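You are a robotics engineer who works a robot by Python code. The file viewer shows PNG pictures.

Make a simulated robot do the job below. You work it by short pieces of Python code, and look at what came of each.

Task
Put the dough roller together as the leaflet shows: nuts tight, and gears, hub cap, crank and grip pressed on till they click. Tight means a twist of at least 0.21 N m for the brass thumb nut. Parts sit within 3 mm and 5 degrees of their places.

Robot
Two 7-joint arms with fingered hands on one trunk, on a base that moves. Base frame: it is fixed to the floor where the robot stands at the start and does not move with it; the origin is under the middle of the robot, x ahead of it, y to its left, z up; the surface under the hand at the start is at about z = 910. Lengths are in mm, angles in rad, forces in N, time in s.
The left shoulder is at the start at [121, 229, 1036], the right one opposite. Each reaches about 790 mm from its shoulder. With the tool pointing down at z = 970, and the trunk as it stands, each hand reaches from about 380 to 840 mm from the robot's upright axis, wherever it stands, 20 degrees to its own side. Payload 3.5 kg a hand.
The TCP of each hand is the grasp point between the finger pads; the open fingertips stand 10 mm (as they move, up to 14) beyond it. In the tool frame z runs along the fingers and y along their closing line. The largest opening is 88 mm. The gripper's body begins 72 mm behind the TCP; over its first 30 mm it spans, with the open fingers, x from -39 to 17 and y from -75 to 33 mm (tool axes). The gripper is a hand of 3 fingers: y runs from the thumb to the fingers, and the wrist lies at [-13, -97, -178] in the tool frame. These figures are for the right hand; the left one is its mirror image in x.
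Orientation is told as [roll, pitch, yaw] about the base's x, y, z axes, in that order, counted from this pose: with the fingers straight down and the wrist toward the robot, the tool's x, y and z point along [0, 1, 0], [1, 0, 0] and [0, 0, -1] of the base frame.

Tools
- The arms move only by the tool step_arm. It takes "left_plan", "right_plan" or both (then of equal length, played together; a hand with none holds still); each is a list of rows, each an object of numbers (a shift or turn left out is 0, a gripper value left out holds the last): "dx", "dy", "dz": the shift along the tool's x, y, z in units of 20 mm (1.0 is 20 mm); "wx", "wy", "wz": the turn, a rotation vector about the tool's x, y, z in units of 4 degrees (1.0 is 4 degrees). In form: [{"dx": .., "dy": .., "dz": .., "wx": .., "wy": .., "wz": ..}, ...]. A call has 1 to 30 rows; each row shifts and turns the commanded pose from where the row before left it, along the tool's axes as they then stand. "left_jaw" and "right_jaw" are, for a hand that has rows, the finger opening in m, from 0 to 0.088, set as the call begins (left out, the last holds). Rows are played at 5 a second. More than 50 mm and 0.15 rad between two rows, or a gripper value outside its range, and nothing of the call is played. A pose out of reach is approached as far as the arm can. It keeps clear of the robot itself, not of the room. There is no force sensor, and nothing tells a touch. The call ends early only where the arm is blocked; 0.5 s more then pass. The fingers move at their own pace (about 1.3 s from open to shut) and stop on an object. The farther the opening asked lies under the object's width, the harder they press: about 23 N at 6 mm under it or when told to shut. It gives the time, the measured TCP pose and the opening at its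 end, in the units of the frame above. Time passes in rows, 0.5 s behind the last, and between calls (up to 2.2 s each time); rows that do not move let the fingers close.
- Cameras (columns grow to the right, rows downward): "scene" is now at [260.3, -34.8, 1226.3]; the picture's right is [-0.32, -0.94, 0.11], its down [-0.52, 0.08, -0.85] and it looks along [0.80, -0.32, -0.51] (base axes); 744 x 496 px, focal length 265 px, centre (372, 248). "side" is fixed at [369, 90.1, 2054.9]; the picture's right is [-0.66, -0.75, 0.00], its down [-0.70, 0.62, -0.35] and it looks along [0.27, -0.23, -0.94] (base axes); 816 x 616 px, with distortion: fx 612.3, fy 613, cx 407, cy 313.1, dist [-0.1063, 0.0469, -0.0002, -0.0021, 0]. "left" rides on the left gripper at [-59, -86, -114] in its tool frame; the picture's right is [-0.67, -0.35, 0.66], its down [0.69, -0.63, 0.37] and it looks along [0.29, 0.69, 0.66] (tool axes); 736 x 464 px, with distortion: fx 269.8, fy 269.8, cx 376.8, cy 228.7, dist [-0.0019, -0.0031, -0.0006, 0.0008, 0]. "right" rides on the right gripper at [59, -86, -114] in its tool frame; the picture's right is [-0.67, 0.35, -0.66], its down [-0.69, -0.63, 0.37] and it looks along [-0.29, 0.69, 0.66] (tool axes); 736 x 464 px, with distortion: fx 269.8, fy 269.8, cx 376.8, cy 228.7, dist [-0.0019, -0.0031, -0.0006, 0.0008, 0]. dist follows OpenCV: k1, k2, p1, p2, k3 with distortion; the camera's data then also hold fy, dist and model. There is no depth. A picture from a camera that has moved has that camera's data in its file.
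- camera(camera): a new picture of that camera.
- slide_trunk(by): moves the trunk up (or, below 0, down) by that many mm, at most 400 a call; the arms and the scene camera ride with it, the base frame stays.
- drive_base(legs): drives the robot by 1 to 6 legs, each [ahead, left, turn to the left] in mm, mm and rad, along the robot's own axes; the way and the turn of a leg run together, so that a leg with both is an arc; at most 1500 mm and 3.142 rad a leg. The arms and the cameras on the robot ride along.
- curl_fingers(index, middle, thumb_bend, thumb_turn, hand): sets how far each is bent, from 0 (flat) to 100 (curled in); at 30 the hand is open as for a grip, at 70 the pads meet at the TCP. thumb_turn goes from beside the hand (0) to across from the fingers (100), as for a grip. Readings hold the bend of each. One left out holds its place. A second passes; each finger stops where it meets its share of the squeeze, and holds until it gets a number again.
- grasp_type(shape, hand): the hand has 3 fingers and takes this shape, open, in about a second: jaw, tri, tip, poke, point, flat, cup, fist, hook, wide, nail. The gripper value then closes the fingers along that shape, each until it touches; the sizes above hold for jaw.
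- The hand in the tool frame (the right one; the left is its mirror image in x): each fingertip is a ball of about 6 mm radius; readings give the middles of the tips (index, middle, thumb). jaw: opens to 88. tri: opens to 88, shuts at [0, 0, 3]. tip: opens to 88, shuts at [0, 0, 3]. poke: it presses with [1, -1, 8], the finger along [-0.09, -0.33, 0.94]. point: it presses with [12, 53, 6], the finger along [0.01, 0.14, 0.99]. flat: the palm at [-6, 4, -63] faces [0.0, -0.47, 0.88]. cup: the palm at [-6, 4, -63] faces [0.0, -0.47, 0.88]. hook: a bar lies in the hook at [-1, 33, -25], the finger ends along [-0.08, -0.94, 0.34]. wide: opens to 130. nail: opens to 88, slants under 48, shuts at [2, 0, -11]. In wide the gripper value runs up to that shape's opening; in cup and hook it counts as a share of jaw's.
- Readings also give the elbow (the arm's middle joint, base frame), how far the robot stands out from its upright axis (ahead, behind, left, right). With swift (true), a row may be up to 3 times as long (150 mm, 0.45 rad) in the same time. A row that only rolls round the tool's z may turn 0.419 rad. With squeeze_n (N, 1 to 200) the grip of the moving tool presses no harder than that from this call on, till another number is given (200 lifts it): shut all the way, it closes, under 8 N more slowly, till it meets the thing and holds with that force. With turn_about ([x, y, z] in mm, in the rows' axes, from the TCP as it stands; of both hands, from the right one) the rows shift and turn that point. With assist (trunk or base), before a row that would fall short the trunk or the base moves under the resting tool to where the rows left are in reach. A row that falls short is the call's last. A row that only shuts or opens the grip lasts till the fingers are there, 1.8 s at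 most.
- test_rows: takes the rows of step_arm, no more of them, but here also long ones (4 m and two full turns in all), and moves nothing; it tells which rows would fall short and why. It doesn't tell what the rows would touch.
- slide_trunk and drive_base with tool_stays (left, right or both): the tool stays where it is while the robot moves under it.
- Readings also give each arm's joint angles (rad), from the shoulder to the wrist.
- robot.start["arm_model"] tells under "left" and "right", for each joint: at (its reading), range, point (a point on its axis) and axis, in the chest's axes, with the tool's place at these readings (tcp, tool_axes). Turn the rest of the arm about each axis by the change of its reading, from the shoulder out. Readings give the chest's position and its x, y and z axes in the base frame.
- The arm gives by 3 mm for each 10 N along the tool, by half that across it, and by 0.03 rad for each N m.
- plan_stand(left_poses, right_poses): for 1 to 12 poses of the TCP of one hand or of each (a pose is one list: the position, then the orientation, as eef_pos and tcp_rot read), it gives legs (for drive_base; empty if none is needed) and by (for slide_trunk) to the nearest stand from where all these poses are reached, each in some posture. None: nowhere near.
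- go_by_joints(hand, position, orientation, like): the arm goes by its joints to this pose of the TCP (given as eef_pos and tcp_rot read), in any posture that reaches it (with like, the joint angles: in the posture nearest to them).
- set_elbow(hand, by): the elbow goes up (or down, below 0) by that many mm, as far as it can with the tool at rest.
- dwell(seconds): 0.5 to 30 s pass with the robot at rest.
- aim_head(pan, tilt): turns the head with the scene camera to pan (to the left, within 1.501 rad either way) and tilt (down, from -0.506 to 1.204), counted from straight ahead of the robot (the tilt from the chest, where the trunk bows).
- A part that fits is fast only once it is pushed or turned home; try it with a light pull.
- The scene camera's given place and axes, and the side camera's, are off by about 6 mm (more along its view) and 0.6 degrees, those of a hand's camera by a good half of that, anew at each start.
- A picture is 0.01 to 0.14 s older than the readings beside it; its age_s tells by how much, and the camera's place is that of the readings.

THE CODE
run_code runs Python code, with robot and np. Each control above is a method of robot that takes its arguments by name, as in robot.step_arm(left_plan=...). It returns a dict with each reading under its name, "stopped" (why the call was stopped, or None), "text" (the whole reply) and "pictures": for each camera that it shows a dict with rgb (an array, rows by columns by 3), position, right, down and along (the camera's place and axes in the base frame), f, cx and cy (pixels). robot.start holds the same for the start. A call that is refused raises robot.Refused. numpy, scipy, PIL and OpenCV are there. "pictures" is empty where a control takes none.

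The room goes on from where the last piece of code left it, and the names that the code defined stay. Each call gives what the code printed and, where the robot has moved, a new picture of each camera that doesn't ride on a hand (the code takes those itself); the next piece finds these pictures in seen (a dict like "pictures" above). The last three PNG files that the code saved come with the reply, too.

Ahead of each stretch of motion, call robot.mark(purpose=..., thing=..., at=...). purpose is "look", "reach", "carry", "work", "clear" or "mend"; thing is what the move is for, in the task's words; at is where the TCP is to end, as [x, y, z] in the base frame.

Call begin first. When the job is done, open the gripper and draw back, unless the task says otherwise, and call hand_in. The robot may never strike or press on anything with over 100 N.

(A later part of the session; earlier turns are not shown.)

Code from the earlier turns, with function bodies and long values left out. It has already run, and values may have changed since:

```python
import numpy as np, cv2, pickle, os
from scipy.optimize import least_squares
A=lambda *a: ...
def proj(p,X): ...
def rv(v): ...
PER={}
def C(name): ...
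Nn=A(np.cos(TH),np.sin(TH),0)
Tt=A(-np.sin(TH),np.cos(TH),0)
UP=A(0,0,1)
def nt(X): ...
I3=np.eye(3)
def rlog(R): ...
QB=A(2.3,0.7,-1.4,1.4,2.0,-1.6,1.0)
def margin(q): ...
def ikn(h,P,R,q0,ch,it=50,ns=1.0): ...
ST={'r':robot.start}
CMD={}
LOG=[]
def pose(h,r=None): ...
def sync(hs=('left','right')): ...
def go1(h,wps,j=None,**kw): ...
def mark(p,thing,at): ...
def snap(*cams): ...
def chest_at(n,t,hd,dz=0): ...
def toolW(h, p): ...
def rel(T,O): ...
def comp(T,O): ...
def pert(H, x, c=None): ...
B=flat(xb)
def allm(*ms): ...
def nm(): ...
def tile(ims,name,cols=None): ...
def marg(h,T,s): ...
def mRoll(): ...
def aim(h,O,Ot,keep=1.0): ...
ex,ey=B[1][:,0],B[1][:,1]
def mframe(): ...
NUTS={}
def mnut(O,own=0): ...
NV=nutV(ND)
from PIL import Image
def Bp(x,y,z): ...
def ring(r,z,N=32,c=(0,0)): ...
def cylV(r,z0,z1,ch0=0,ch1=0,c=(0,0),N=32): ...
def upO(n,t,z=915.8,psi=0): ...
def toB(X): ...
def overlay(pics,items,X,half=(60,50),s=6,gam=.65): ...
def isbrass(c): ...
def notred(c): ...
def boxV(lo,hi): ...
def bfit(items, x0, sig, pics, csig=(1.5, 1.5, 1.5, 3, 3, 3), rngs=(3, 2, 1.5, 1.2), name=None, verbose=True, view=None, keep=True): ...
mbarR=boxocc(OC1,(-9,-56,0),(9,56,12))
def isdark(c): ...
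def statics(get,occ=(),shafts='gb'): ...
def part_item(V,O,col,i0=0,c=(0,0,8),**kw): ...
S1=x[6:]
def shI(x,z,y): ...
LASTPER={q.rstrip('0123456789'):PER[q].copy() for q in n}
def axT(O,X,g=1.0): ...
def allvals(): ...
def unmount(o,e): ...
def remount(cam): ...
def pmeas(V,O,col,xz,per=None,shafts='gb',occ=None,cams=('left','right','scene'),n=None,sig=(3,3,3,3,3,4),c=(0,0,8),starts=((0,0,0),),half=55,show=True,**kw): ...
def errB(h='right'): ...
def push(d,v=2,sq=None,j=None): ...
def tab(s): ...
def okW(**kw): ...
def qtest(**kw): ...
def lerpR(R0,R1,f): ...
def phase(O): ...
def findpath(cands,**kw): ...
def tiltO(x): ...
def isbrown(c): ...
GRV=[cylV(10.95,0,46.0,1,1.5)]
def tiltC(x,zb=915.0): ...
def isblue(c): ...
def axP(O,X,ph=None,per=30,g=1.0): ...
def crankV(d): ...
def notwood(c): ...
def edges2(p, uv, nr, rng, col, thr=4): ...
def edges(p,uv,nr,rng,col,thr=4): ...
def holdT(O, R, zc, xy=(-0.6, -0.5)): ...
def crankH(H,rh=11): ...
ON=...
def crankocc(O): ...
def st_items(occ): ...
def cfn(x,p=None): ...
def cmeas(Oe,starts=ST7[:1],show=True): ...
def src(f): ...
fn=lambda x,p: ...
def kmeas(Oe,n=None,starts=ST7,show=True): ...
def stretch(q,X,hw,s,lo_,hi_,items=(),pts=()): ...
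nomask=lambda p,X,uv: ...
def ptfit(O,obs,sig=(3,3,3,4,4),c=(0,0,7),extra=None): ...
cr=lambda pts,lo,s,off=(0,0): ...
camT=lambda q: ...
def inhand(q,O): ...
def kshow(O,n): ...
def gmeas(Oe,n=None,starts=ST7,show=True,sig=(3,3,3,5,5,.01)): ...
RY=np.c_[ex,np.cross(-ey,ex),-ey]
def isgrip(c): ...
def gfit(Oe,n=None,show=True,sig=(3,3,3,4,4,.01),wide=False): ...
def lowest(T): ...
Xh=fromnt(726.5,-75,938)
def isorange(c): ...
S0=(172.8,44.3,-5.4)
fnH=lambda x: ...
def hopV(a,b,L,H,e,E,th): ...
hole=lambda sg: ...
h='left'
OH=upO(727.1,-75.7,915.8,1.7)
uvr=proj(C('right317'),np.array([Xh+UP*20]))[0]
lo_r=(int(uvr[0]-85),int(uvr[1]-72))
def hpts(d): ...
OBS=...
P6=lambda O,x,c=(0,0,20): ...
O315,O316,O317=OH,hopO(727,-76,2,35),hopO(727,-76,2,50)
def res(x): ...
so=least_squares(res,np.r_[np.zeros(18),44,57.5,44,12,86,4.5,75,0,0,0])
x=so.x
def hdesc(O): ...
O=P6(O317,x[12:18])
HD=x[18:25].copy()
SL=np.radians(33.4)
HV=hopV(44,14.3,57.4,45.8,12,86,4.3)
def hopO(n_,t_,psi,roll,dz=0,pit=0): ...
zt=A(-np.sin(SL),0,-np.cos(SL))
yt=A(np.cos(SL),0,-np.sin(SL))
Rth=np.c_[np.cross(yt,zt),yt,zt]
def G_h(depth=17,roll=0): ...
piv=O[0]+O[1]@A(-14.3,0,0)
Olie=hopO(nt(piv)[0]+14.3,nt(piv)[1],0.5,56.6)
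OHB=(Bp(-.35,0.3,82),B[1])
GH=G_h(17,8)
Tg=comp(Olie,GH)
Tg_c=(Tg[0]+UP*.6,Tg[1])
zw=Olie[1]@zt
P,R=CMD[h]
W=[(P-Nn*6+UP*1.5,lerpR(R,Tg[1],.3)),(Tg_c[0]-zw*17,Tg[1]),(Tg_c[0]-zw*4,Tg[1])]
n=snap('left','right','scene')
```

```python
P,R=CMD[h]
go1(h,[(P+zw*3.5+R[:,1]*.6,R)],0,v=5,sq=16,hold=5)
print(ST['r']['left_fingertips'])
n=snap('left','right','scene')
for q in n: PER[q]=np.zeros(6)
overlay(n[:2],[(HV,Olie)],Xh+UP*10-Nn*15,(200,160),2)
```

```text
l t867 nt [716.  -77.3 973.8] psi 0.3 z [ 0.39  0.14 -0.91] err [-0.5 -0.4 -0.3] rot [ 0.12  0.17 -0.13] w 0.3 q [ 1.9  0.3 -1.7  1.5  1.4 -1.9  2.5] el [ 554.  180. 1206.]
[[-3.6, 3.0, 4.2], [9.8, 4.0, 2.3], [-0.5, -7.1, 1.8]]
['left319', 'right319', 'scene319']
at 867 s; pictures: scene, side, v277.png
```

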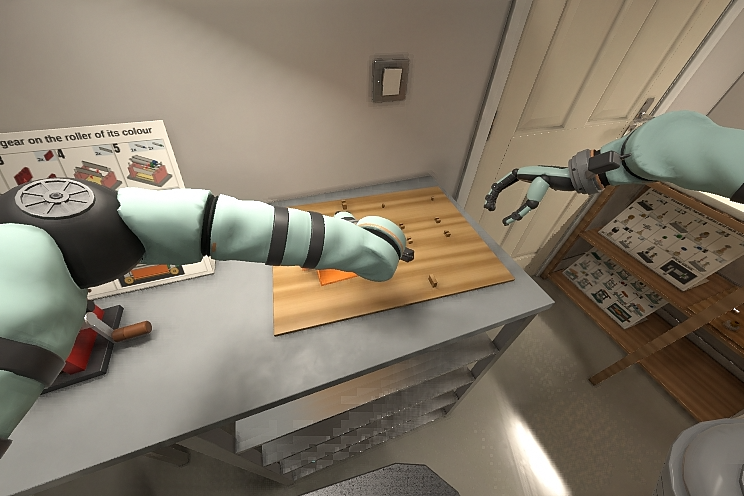

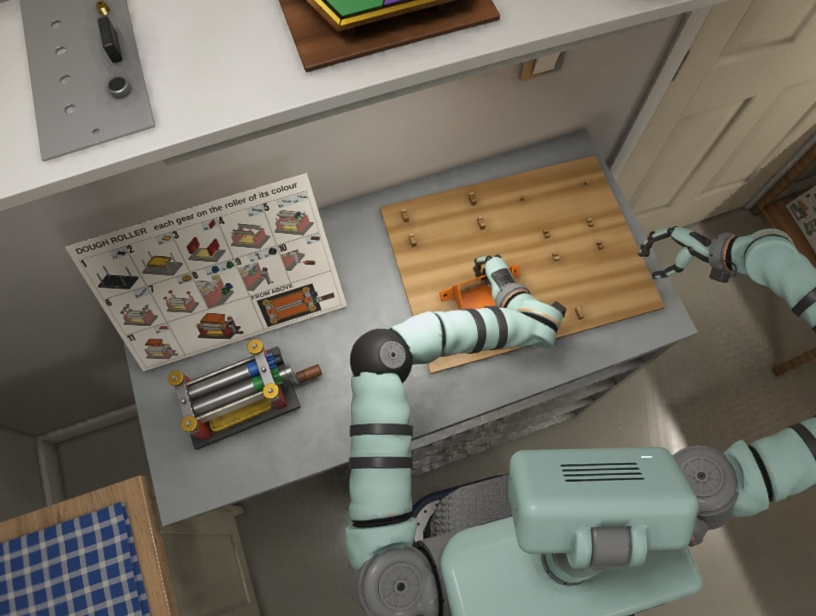

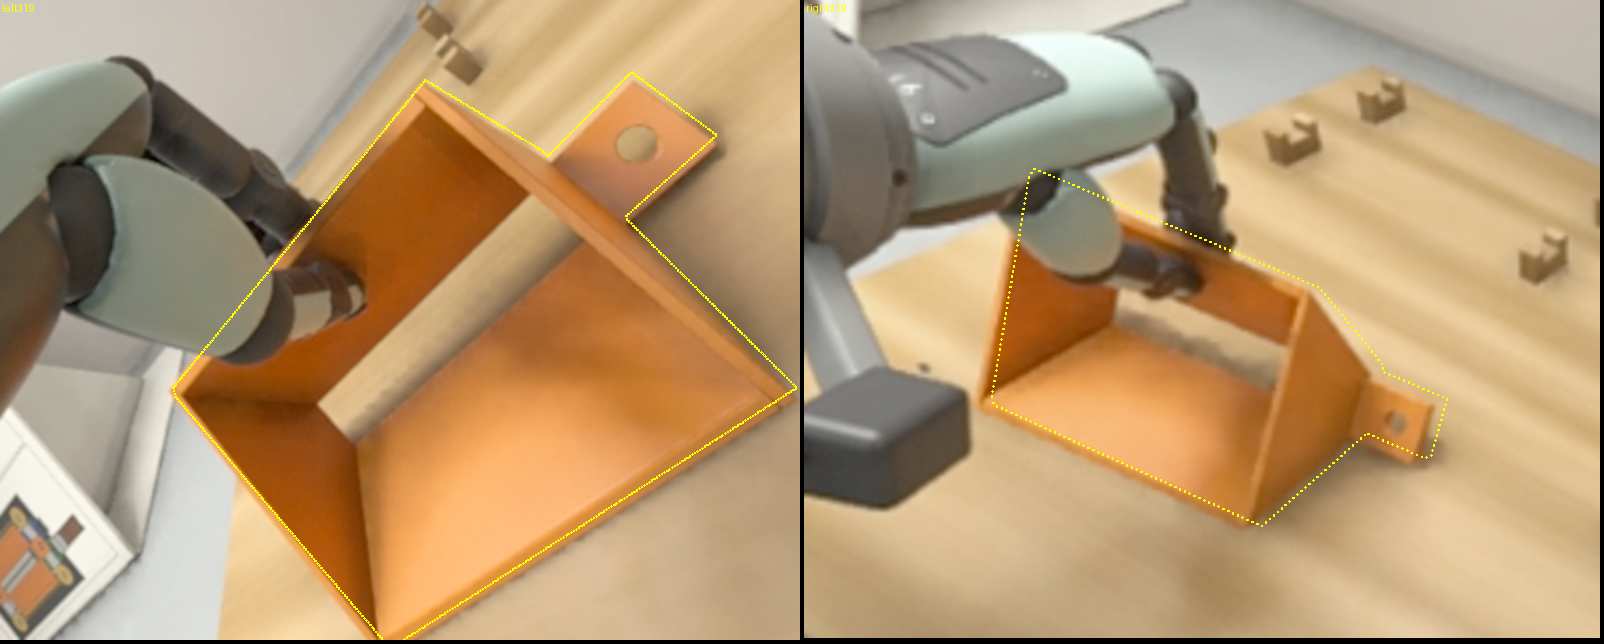

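```python
n0,t0=nt(piv)[0]+14.3-1.5,nt(piv)[1]
O0=hopO(n0,t0,0.5,56.6); G_=rel(O0,CMD[h])
W=[comp(hopO(n0,t0+dt,0.5,ro,dz),G_) for ro,dz,dt in((54,12,0),(30,20,3),(-2,26,8))]
print(qtest(L=W))
mark('carry','hopper',Bp(33,0,125))
go1(h,W,v=10,w=.11,hold=1)
print(ST['r']['left_fingertips'])
n=snap('left','right','scene')
for q in n: PER[q]=np.zeros(6)
Oe=hopO(n0,t0+8,0.5,-2,26)
overlay(n[:2],[(HV,Oe)],Oe[0]+UP*20,(200,160),2)
```

```text
(False, 'left hand would fall short: row 10, 11 (row 10: the arm is stretched; short by 5.0 mm and 0.087 rad; no clear posture reaches the last pose from here; it does with the base 100.0 mm ahead and 0.0 to the left; it does with the tool turned by [-0.227, -0.471, -0.052] rad about the base axes; with assist the robot looks for a place from which the rows are in reach)\nleft fingertips at the last pose, as now bent (base frame): [[685.0, -347.0, 965.0], [693.0, -336.0, 967.0], [680.0, -341.0, 972.0]]')
l t869 nt [758.7 -72.  975.5] psi 0.5 z [-0.41  0.14 -0.9 ] err [-6.8 -3.6  4.8] rot [  0.16 -11.05  -0.05] w 0.3 q [ 1.8 -0.  -1.3  0.3  1.9 -1.8  1.3] el [ 515.  101. 1175.]
[[-3.6, 3.0, 4.2], [8.6, 5.5, 2.5], [-0.5, -7.1, 1.8]]
['left320', 'right320', 'scene320']
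at 869 s; pictures: scene, side, v278.png
```

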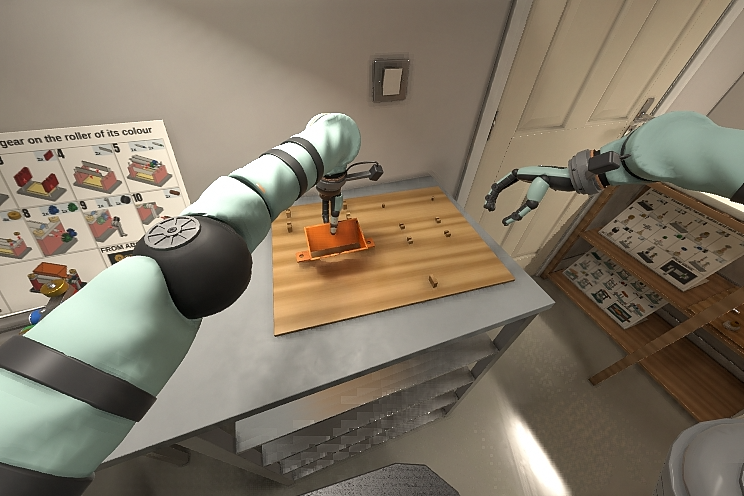

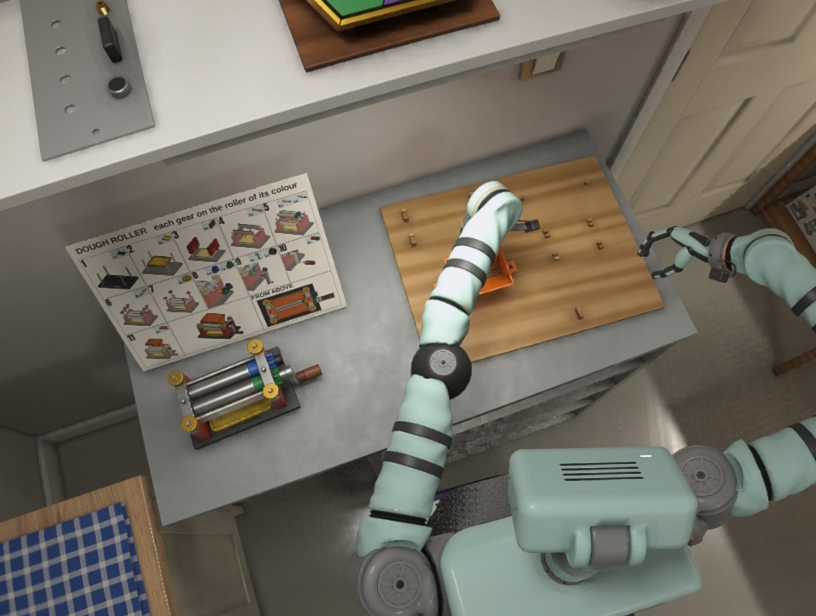

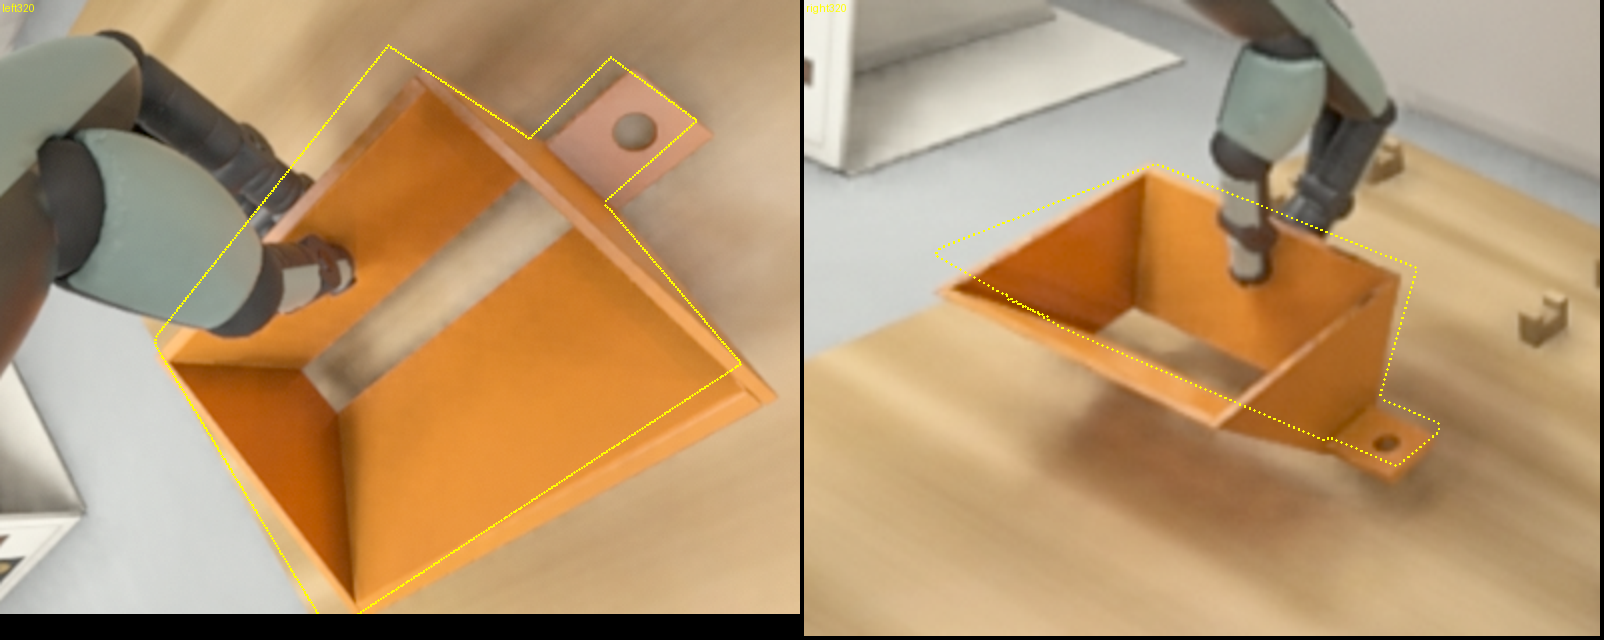

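```python
print(ST['r']['stopped']); print(ST['r']['text'][:700])
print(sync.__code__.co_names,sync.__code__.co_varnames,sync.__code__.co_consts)
print([ (i,l[0] if isinstance(l,(list,tuple)) else type(l)) for i,l in enumerate(LOG[-2:])])
a=Image.fromarray(C('left319')['rgb'][130:464,300:700]).resize((1000,835),Image.BICUBIC); b=Image.fromarray(C(n[0])['rgb'][130:464,300:700]).resize((1000,835),Image.BICUBIC)
tile([a,b],nm(),1)
```

```text
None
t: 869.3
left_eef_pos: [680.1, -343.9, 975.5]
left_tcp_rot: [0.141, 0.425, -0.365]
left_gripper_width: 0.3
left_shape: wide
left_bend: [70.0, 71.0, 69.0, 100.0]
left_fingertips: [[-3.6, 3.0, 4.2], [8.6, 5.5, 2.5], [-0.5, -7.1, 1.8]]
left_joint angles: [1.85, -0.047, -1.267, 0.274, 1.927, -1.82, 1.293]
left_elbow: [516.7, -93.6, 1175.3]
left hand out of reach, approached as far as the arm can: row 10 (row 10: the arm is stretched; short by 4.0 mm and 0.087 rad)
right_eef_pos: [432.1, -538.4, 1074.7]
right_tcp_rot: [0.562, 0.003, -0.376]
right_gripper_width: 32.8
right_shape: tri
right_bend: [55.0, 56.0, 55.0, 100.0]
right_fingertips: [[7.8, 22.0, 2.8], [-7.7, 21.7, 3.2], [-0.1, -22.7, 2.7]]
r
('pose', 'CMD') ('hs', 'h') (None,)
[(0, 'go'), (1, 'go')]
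at 869 s; pictures: v279.png
```

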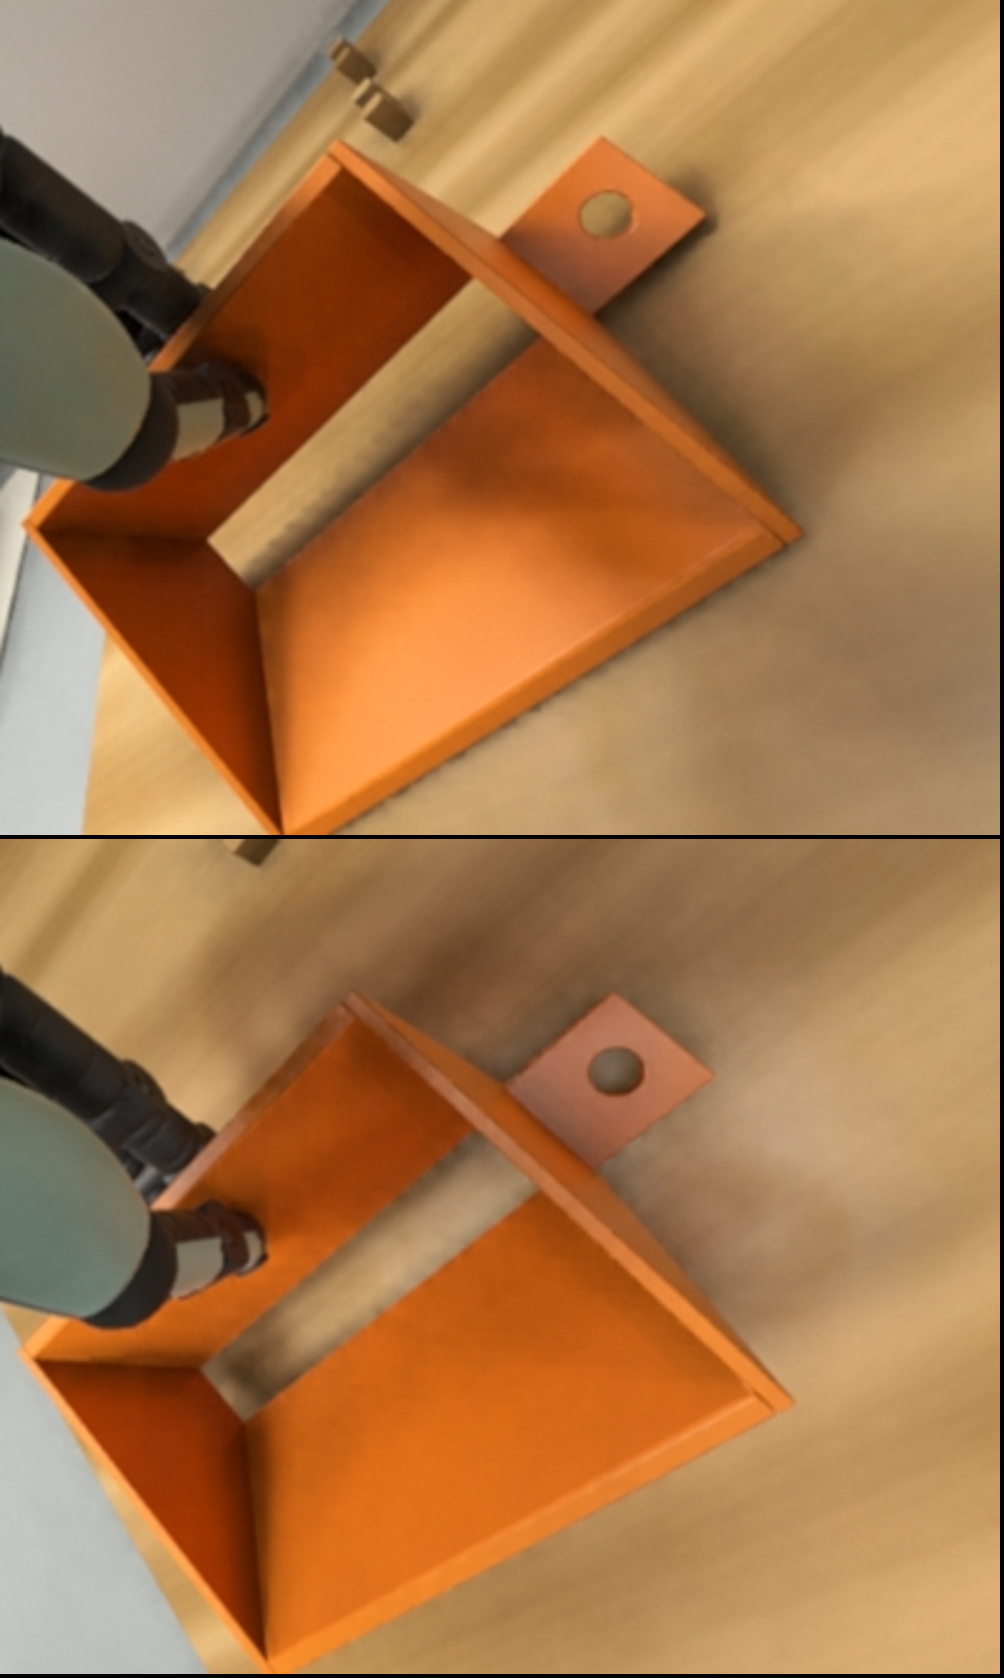

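```python
import re
def hfit(O0,obs,sig=(8,8,8,10,10,10)):
    pt=hpts(HD)
    def res(x):
        O_=P6(O0,x); r=[]
        for q,d in obs.items():
            for k,u in d.items(): r+=list((proj(C(q),np.array([O_[0]+O_[1]@pt[k]]))[0]-u)/.5)
        return np.r_[r,x/np.array(sig)]
    so=least_squares(res,np.zeros(6)); print('res',(so.fun*.5).round(1)[:-6],'sd',np.sqrt(np.diag(np.linalg.inv(so.jac.T@so.jac))).round(2)); return P6(O0,so.x)
def hin(q,O):
    G=rel(O,toolW('left',C(q))); Gn=G_h(17,8); print('tool in hopper',G[0].round(1),'nominal',Gn[0].round(1),'turn (tool xyz) deg',np.degrees(rlog(Gn[1].T@G[1])).round(1)); return G
O19=hfit(Olie,{'left319':dict(zip('FR NR FL eF eN h'.split(),cr([(337,140),(804,536),(22,524),(602,137),(707,214),(607,214)],(300,130),2.5)))}); print(hdesc(O19)); hin('left319',O19)
O=hfit(hopO(n0,t0+4,.5,10,26),{'left320':dict(zip('FR NR FL eF eN h'.split(),cr([(353,990),(795,1403),(20,1353),(614,992),(715,1075),(616,1071)],(300,130),2.5,(0,839))))}); print(hdesc(O)); G1=hin('left320',O)
def tips_after(row):
    t_=robot.test_rows(left_plan=[row])['text']; m=re.search(r'base frame\): (\[\[.*\]\])',t_); return np.array(eval(m.group(1))),t_[:100]
T0,t_=tips_after({'dx':0}); print(T0,t_)
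Pm,Rm=pose(h); F=np.array(ST['r']['left_fingertips']); print((Pm+F@Rm.T).round(1)); print((CMD[h][0]+F@CMD[h][1].T).round(1))
Ty,t_=tips_after({'dy':-10}); print((Ty-T0).mean(0)/-200,Rm[:,1].round(3),CMD[h][1][:,1].round(3),t_)
```

```text
res [ 0.   0.4  0.2 -0.1 -0.2 -0.3 -0.5 -0.7 -0.1  0.1  0.5  0.6] sd [0.16 0.09 0.28 0.21 0.47 0.15]
nt [722.5 -73.8 927.5] yaw 0.6 roll(toward robot) 55.0 left-end-up 0.3
tool in hopper [34.2 -3.2 31.9] nominal [33.3 -1.6 31.5] turn (tool xyz) deg [-1.4 -0.2 -0.1]
res [-0.1  0.4  0.3 -0.2 -0.2 -0.4 -0.1 -0.3 -0.1  0.1  0.1  0.3] sd [0.17 0.1  0.27 0.21 0.44 0.14]
nt [728.5 -67.9 938.4] yaw -2.1 roll(toward robot) 8.6 left-end-up 0.1
tool in hopper [35.5 -3.  32.2] nominal [33.3 -1.6 31.5] turn (tool xyz) deg [-0.1 -1.1 -2.4]
[[ 678. -346.  970.]
 [ 686. -335.  973.]
 [ 672. -339.  976.]] every row is in reach
left fingertips at the last pose, as now bent (base frame): [[678.0, -346.0, 9
[[ 679.8 -347.   970. ]
 [ 687.5 -337.2  972.1]
 [ 673.3 -341.5  976.7]]
[[ 686.4 -345.7  965.1]
 [ 694.4 -336.1  966.5]
 [ 681.2 -340.8  973.3]]
[ 0.85 -0.32 -0.41] [ 0.85 -0.33 -0.41] [ 0.76 -0.29 -0.58] every row is in reach
left fingertips at the last pose, as now bent (base frame): [[508.0, -281.0, 1
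at 869 s; pictures: scene, side
```

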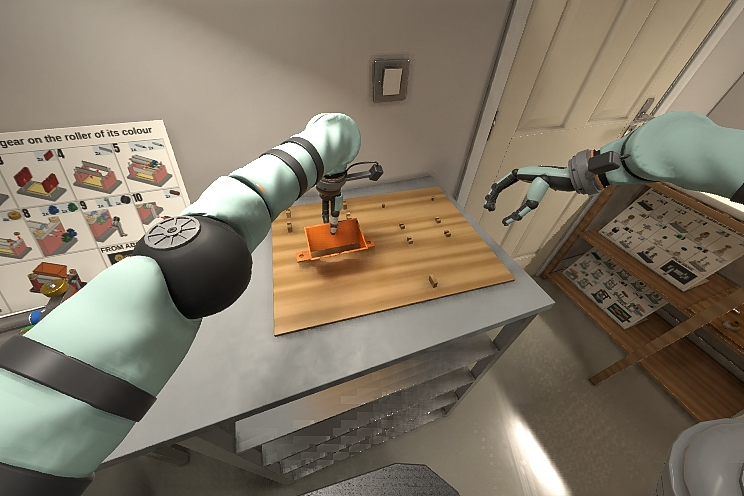

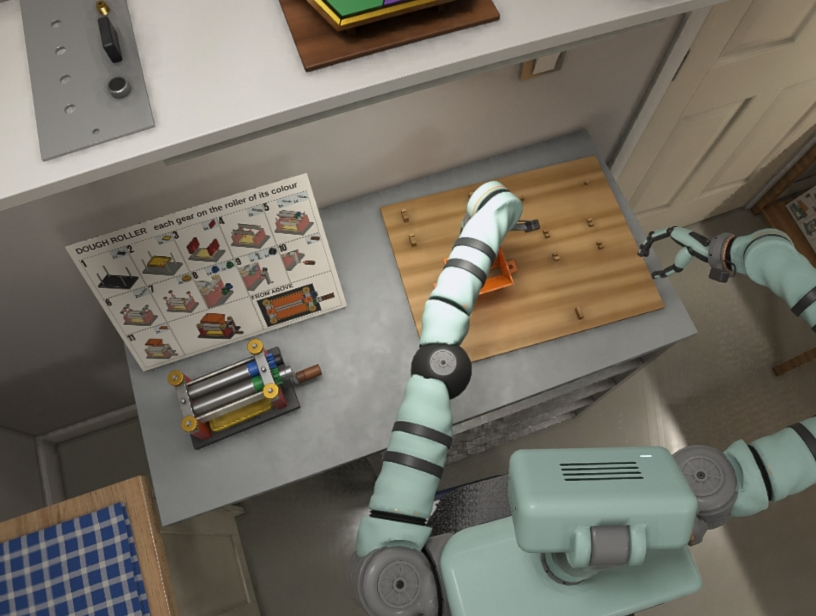

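```python
CMD[h]=(Pm+(T0-(Pm+F@Rm.T)).mean(0),Rm)
def hO(n_,t_,z,psi,roll): 
    O0=upO(n_,t_,z,psi); return O0[0],O0[1]@rv(A(0,-np.radians(roll),0))
W=[comp(o,G1) for o in (hO(712,-45,975,-1,9),hO(682,130,1040,1,5),hO(664,330,1044,2.86,0),(OHB[0]+UP*33,OHB[1]),(OHB[0]+UP*20,OHB[1]))]
ok,t_=qtest(L=W+[comp((OHB[0]-UP*2,OHB[1]),G1)]); print(ok,t_); assert ok
mark('carry','hopper',comp(OHB,G1)[0])
go1(h,W,v=26,w=.08,hold=1)
print(ST['r']['left_fingertips'], 'out of reach' in ST['r']['text'])
n=snap('left','scene','side')
PER[n[0]]=np.zeros(6); PER[n[1]]=LASTPER['scene'].copy()
Hh=rel(G1,(np.zeros(3),I3)); Oe=comp(pose(h),Hh)
PINS=[cylV(3.7,82,94,0,1,c=(-.3,75.7)),cylV(3.7,82,94,0,1,c=(-.45,-75.1))]
Image.fromarray(C(n[0])['rgb'][60:464,220:736]).resize((1290,1010),Image.BICUBIC).save(nm())
```

```text
True every row is in reach
left fingertips at the last pose, as now bent (base frame): [[809.0, 156.0, 1030.0], [816.0, 168.0, 1033.0], [803.0, 162.0, 1038.0]]
l t875 nt [ 695.8  441.9 1057.2] psi 5.6 z [-0.55  0.1  -0.83] err [-0.2 -2.6 -0.7] rot [ 0.14 -0.11 -0.13] w 0.3 q [ 1.5  1.5 -1.1  1.4  2.3 -2.1  1.1] el [ 443.  513. 1217.]
[[-5.7, 2.5, 3.0], [10.4, 3.6, 2.1], [-0.5, -7.1, 1.8]] False
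['left321', 'scene321', 'side321']
at 875 s; pictures: scene, side, v280.png
```

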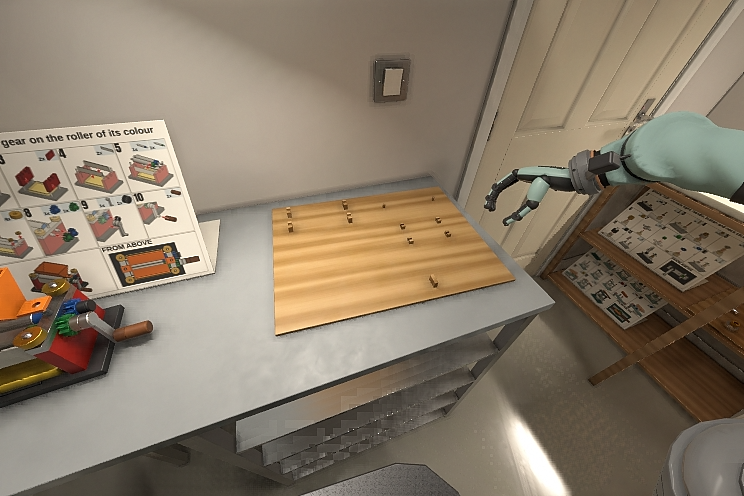

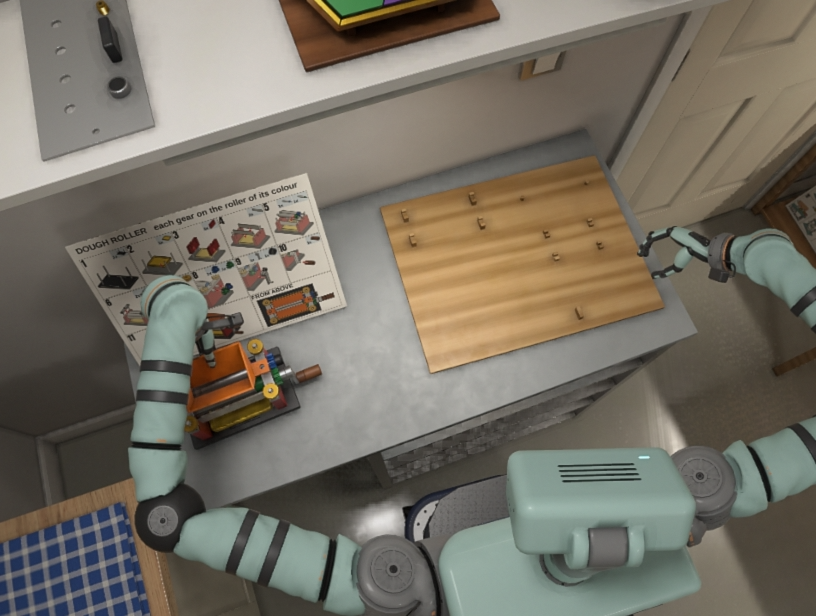

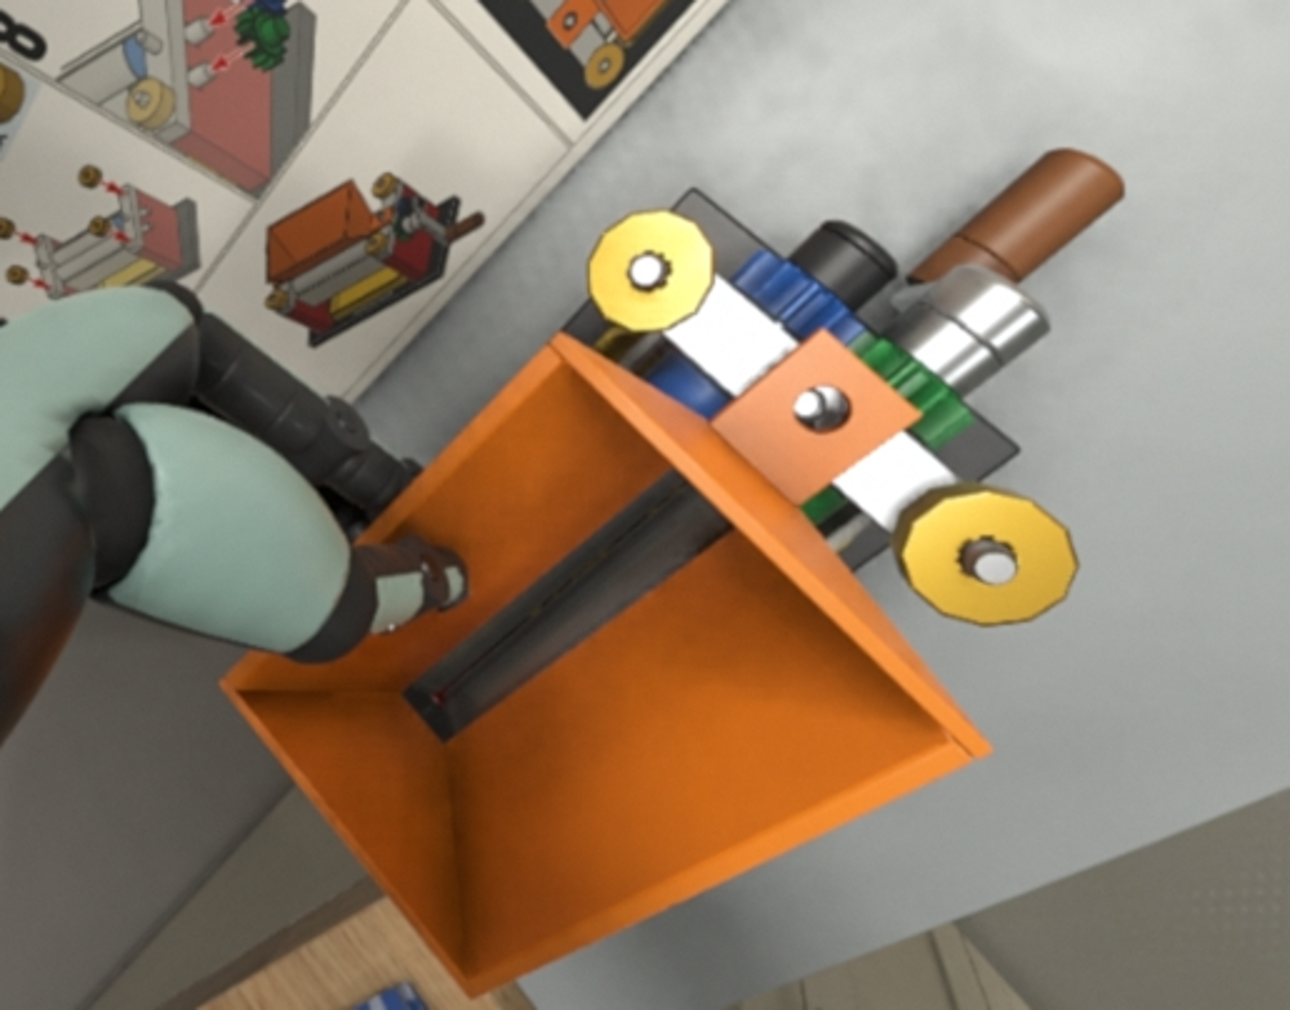

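```python
import cv2
def mhop(Oh,grow=3):
    def m(p,X,uv):
        ok=np.ones(len(uv),bool)
        for V in HV:
            hull=cv2.convexHull(proj(p,Oh[0]+V@Oh[1].T).astype(np.float32))
            ok&=np.array([cv2.pointPolygonTest(hull,(float(u[0]),float(u[1])),True)<-grow for u in uv])
        return ok
    return m
OGf=(Bp(-14.6,-120.2,9.75),RY)
def register(q,Oh,name=None):
    mh=mhop(Oh); occ=[m['occ'] for m in ON]
    its=[dict(fn=lambda x,k_=k_,i=i:([NV],(NUTS[k_][0]+B[1]@S1[i:i+3],NUTS[k_][1])),col=isbrass,step=1.5,mask=mh) for k_,i in(('FR',11),('BR',14))]
    its+=[dict(fn=lambda x:([boxV((S1[17],S1[19],-11.5),(S1[18],104.7,0))],B),col=isdark,step=3,w=.6,thr=10,mask=allm(mh,mframe(),mRoll(),*occ,mnut(NUTS['FR']),mnut(NUTS['BR'])))]
    its+=[dict(m,mask=allm(mh,*[o['occ'] for o in ON if o is not m],mbarR,mnut(NUTS['FR']),mnut(NUTS['BR']))) for m in ON]
    its+=[dict(fn=lambda x:(GRV,OGf),col=isgrip,mask=allm(mh,*occ),w=.6)]
    bfit(its,[0.],[1.],[q],rngs=(5,3,2,1.5,1.2),name=name,view=(Bp(0,-80,70),95),verbose=bool(name))
def hrep(O):
    Rb=B[1].T@O[1]; hr=toB(O[0]+O[1]@A(0,-75.2,0)); hl=toB(O[0]+O[1]@A(0,75.2,0))
    print('right hole',(hr-A(-.45,-75.1,82)).round(2),'left hole',(hl-A(-.3,75.7,82)).round(2),'yaw %.2f roll %.2f leftup %.2f'%(np.degrees(np.arctan2(-Rb[0,1],Rb[1,1])),np.degrees(np.arctan2(Rb[2,0],Rb[2,2])),np.degrees(np.arcsin(Rb[2,1]))))
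obs=dict(zip('FR NR NL FL eF eN h'.split(),cr([(562,332),(994,750),(471,999),(219,684),(827,329),(923,413),(822,409)],(220,60),2.5)))
O=hfit(Oe,{n[0]:obs}); hrep(O); hin(n[0],O)
register(n[0],O,nm())
O=hfit(O,{n[0]:obs}); hrep(O)
p=C(n[0]); print('pin top',(proj(p,np.array([Bp(-.45,-75.1,94)]))[0]+.5-(220,60))*2.5, toB(p['position']).round(1))
overlay([n[0],n[1]],[(HV,O),(ring(3.7,94,24,(-.45,-75.1)),B),(ring(4.7,4.3,24,(0,-75.2)),O),(ring(4.7,0,24,(0,-75.2)),O)],Bp(0,-75,98),(36,30),10)
```

```text
res [ 0.2 -0.1  0.   0.5  1.   0.2 -0.5 -1.  -1.1 -0.6 -0.2  0.7  0.5 -0.1] sd [0.13 0.09 0.21 0.15 0.29 0.1 ]
right hole [-1.8  -1.85 21.59] left hole [ 3.05 -2.36 18.65] yaw -1.90 roll 2.60 leftup -1.12
tool in hopper [36.1 -2.9 29.7] nominal [33.3 -1.6 31.5] turn (tool xyz) deg [ 2.6 -1.  -4.2]
fit [0.] 
 sd [1.] score 322
   left321 [ 2.8 -0.  -0.  -2.1  5.5 -8.9] 112/138 43/106 28/64 17/34 21/37 70/101 54/54 112/117
res [ 0.2 -0.1  0.   0.5  1.   0.2 -0.5 -1.  -1.1 -0.6 -0.2  0.7  0.5 -0.1] sd [0.13 0.09 0.21 0.15 0.28 0.1 ]
right hole [ 0.16 -1.35 21.7 ] left hole [ 6.32 -1.92 18.18] yaw -2.41 roll 2.36 leftup -1.34
pin top [809.5 405.5] [ 26.  -75.2 265.4]
at 875 s; pictures: v281.png, v282.png
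```

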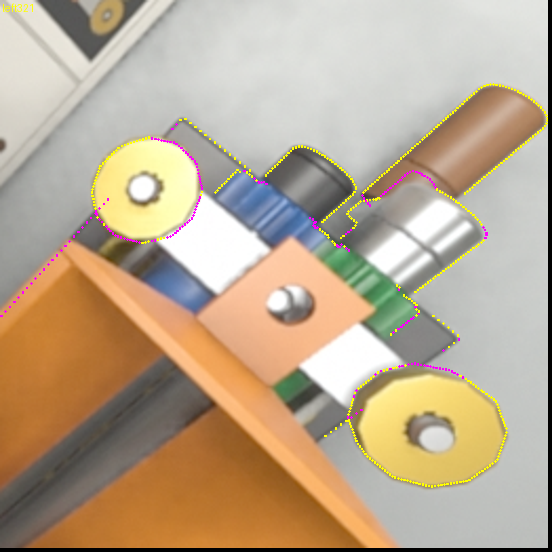

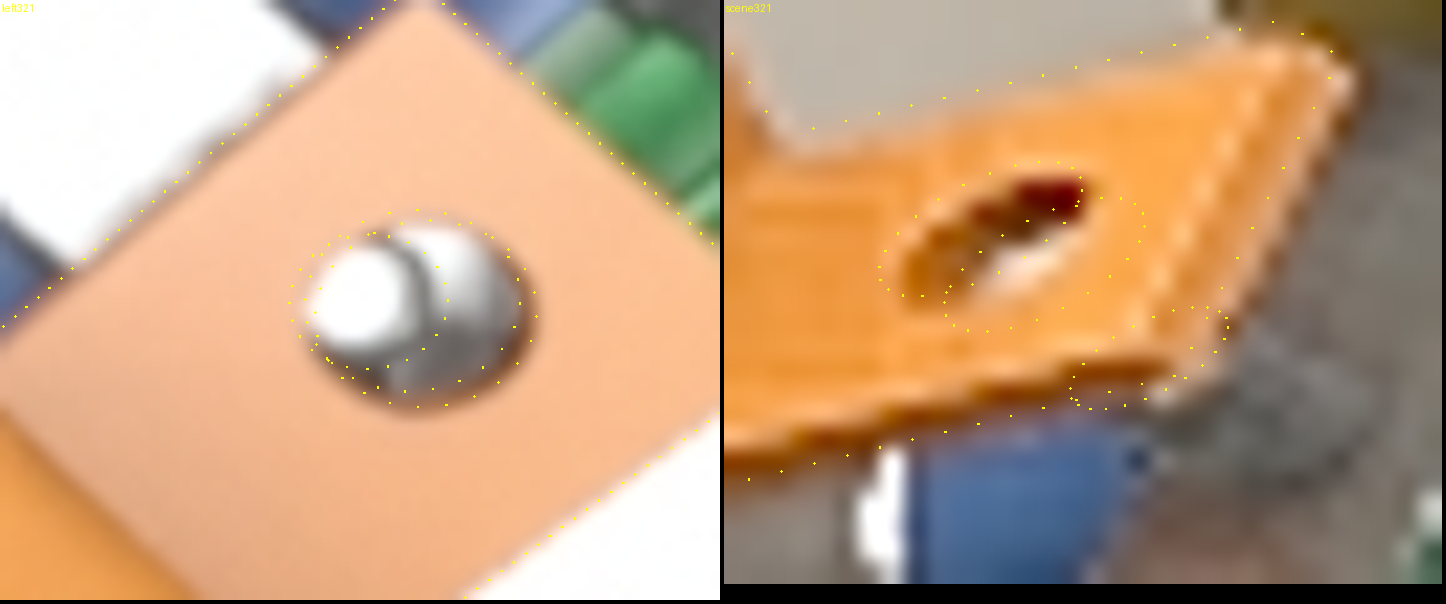

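```python
gap=np.array([(0.55,y,64.4) for y in np.arange(-56,66,3.)])
def slotV(bi=11.0,Li=54.5): return np.array([(sx*bi,y,0) for sx in(-1,1) for y in np.arange(-Li,Li+1,3.)])
im=stretch(n[0],Bp(0,-8,76),A(80,68).astype(int),7,0,130,[(gap,B),(slotV(),O)])
im2=stretch(n[0],Bp(0,-8,76),A(80,68).astype(int),7,0,130)
tile([im,im2],nm(),1)
```

```text
tile scaled 0.8891213389121339
at 875 s; pictures: v283.png
```

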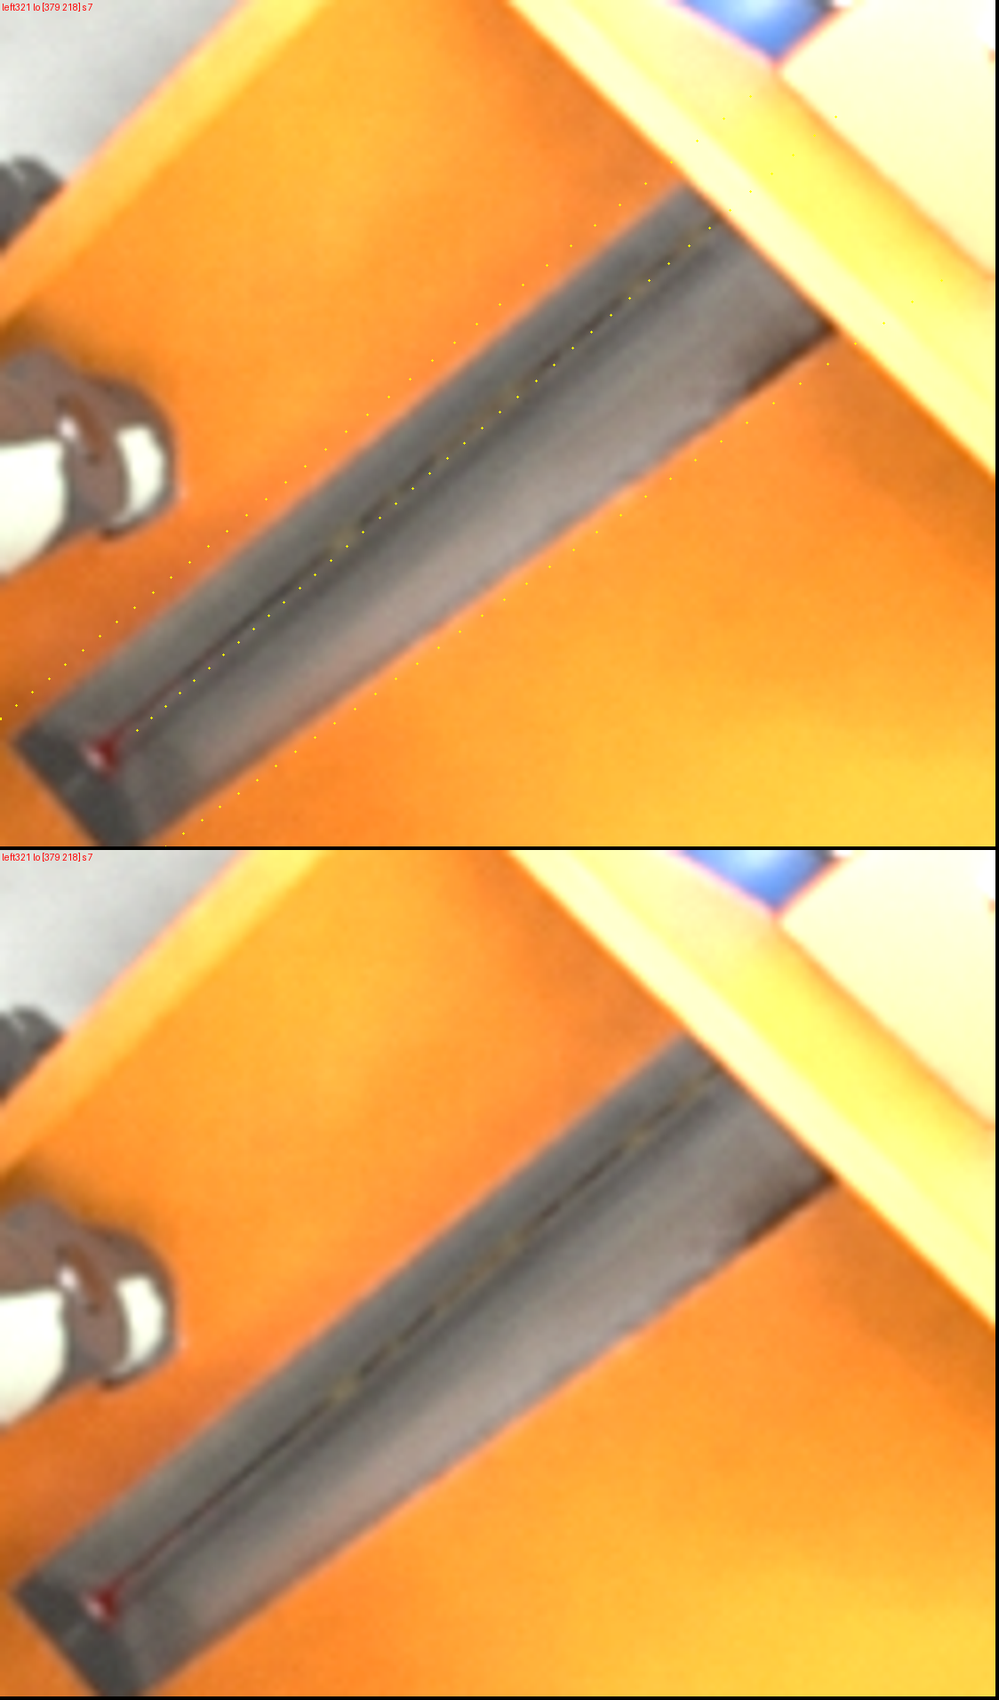

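```python
Ot=(Bp(-.25,.3,82+14.6),B[1]@rv(A(np.radians(.4),0,0)))
Hh=rel(pose(h),O); n_prev=n; Kc=rel(camT(n[0]),O)
T1=aim(h,O,Ot,1.0)
ok,t_=qtest(L=[T1]); assert ok
go1(h,[T1],v=4,w=.02,hold=1)
n=snap('left','scene'); PER[n[0]]=PER[n_prev[0]]*.8; PER[n[1]]=LASTPER['scene'].copy()
register(n[0],comp(camT(n[0]),Kc)); print(PER[n[0]].round(1))
O=comp(camT(n[0]),Kc); hrep(O)
Image.fromarray(C(n[0])['rgb'][60:464,220:736]).resize((1290,1010),Image.BICUBIC).save(nm())
overlay([n[0],n[1]],[(HV,O),(ring(3.7,94,24,(-.45,-75.1)),B),(ring(4.7,4.3,24,(0,-75.2)),O),(ring(4.7,0,24,(0,-75.2)),O)],Bp(0,-75,98),(36,30),10)
```

```text
l t877 nt [ 694.5  446.1 1051.2] psi 9.7 z [-0.59  0.09 -0.8 ] err [ 0.3 -0.3  0.1] rot [0.13 0.14 0.26] w 0.3 q [ 1.5  1.5 -1.1  1.4  2.3 -2.1  1.2] el [ 444.  509. 1216.]
['left322', 'scene322']
[ 2.3 -0.4 -2.4 -2.3 10.3 -6.1]
right hole [ 0.32  0.68 12.22] left hole [-1.05  0.27 13.04] yaw 0.47 roll -0.26 leftup 0.31
at 877 s; pictures: scene, side, v284.png, v285.png
```

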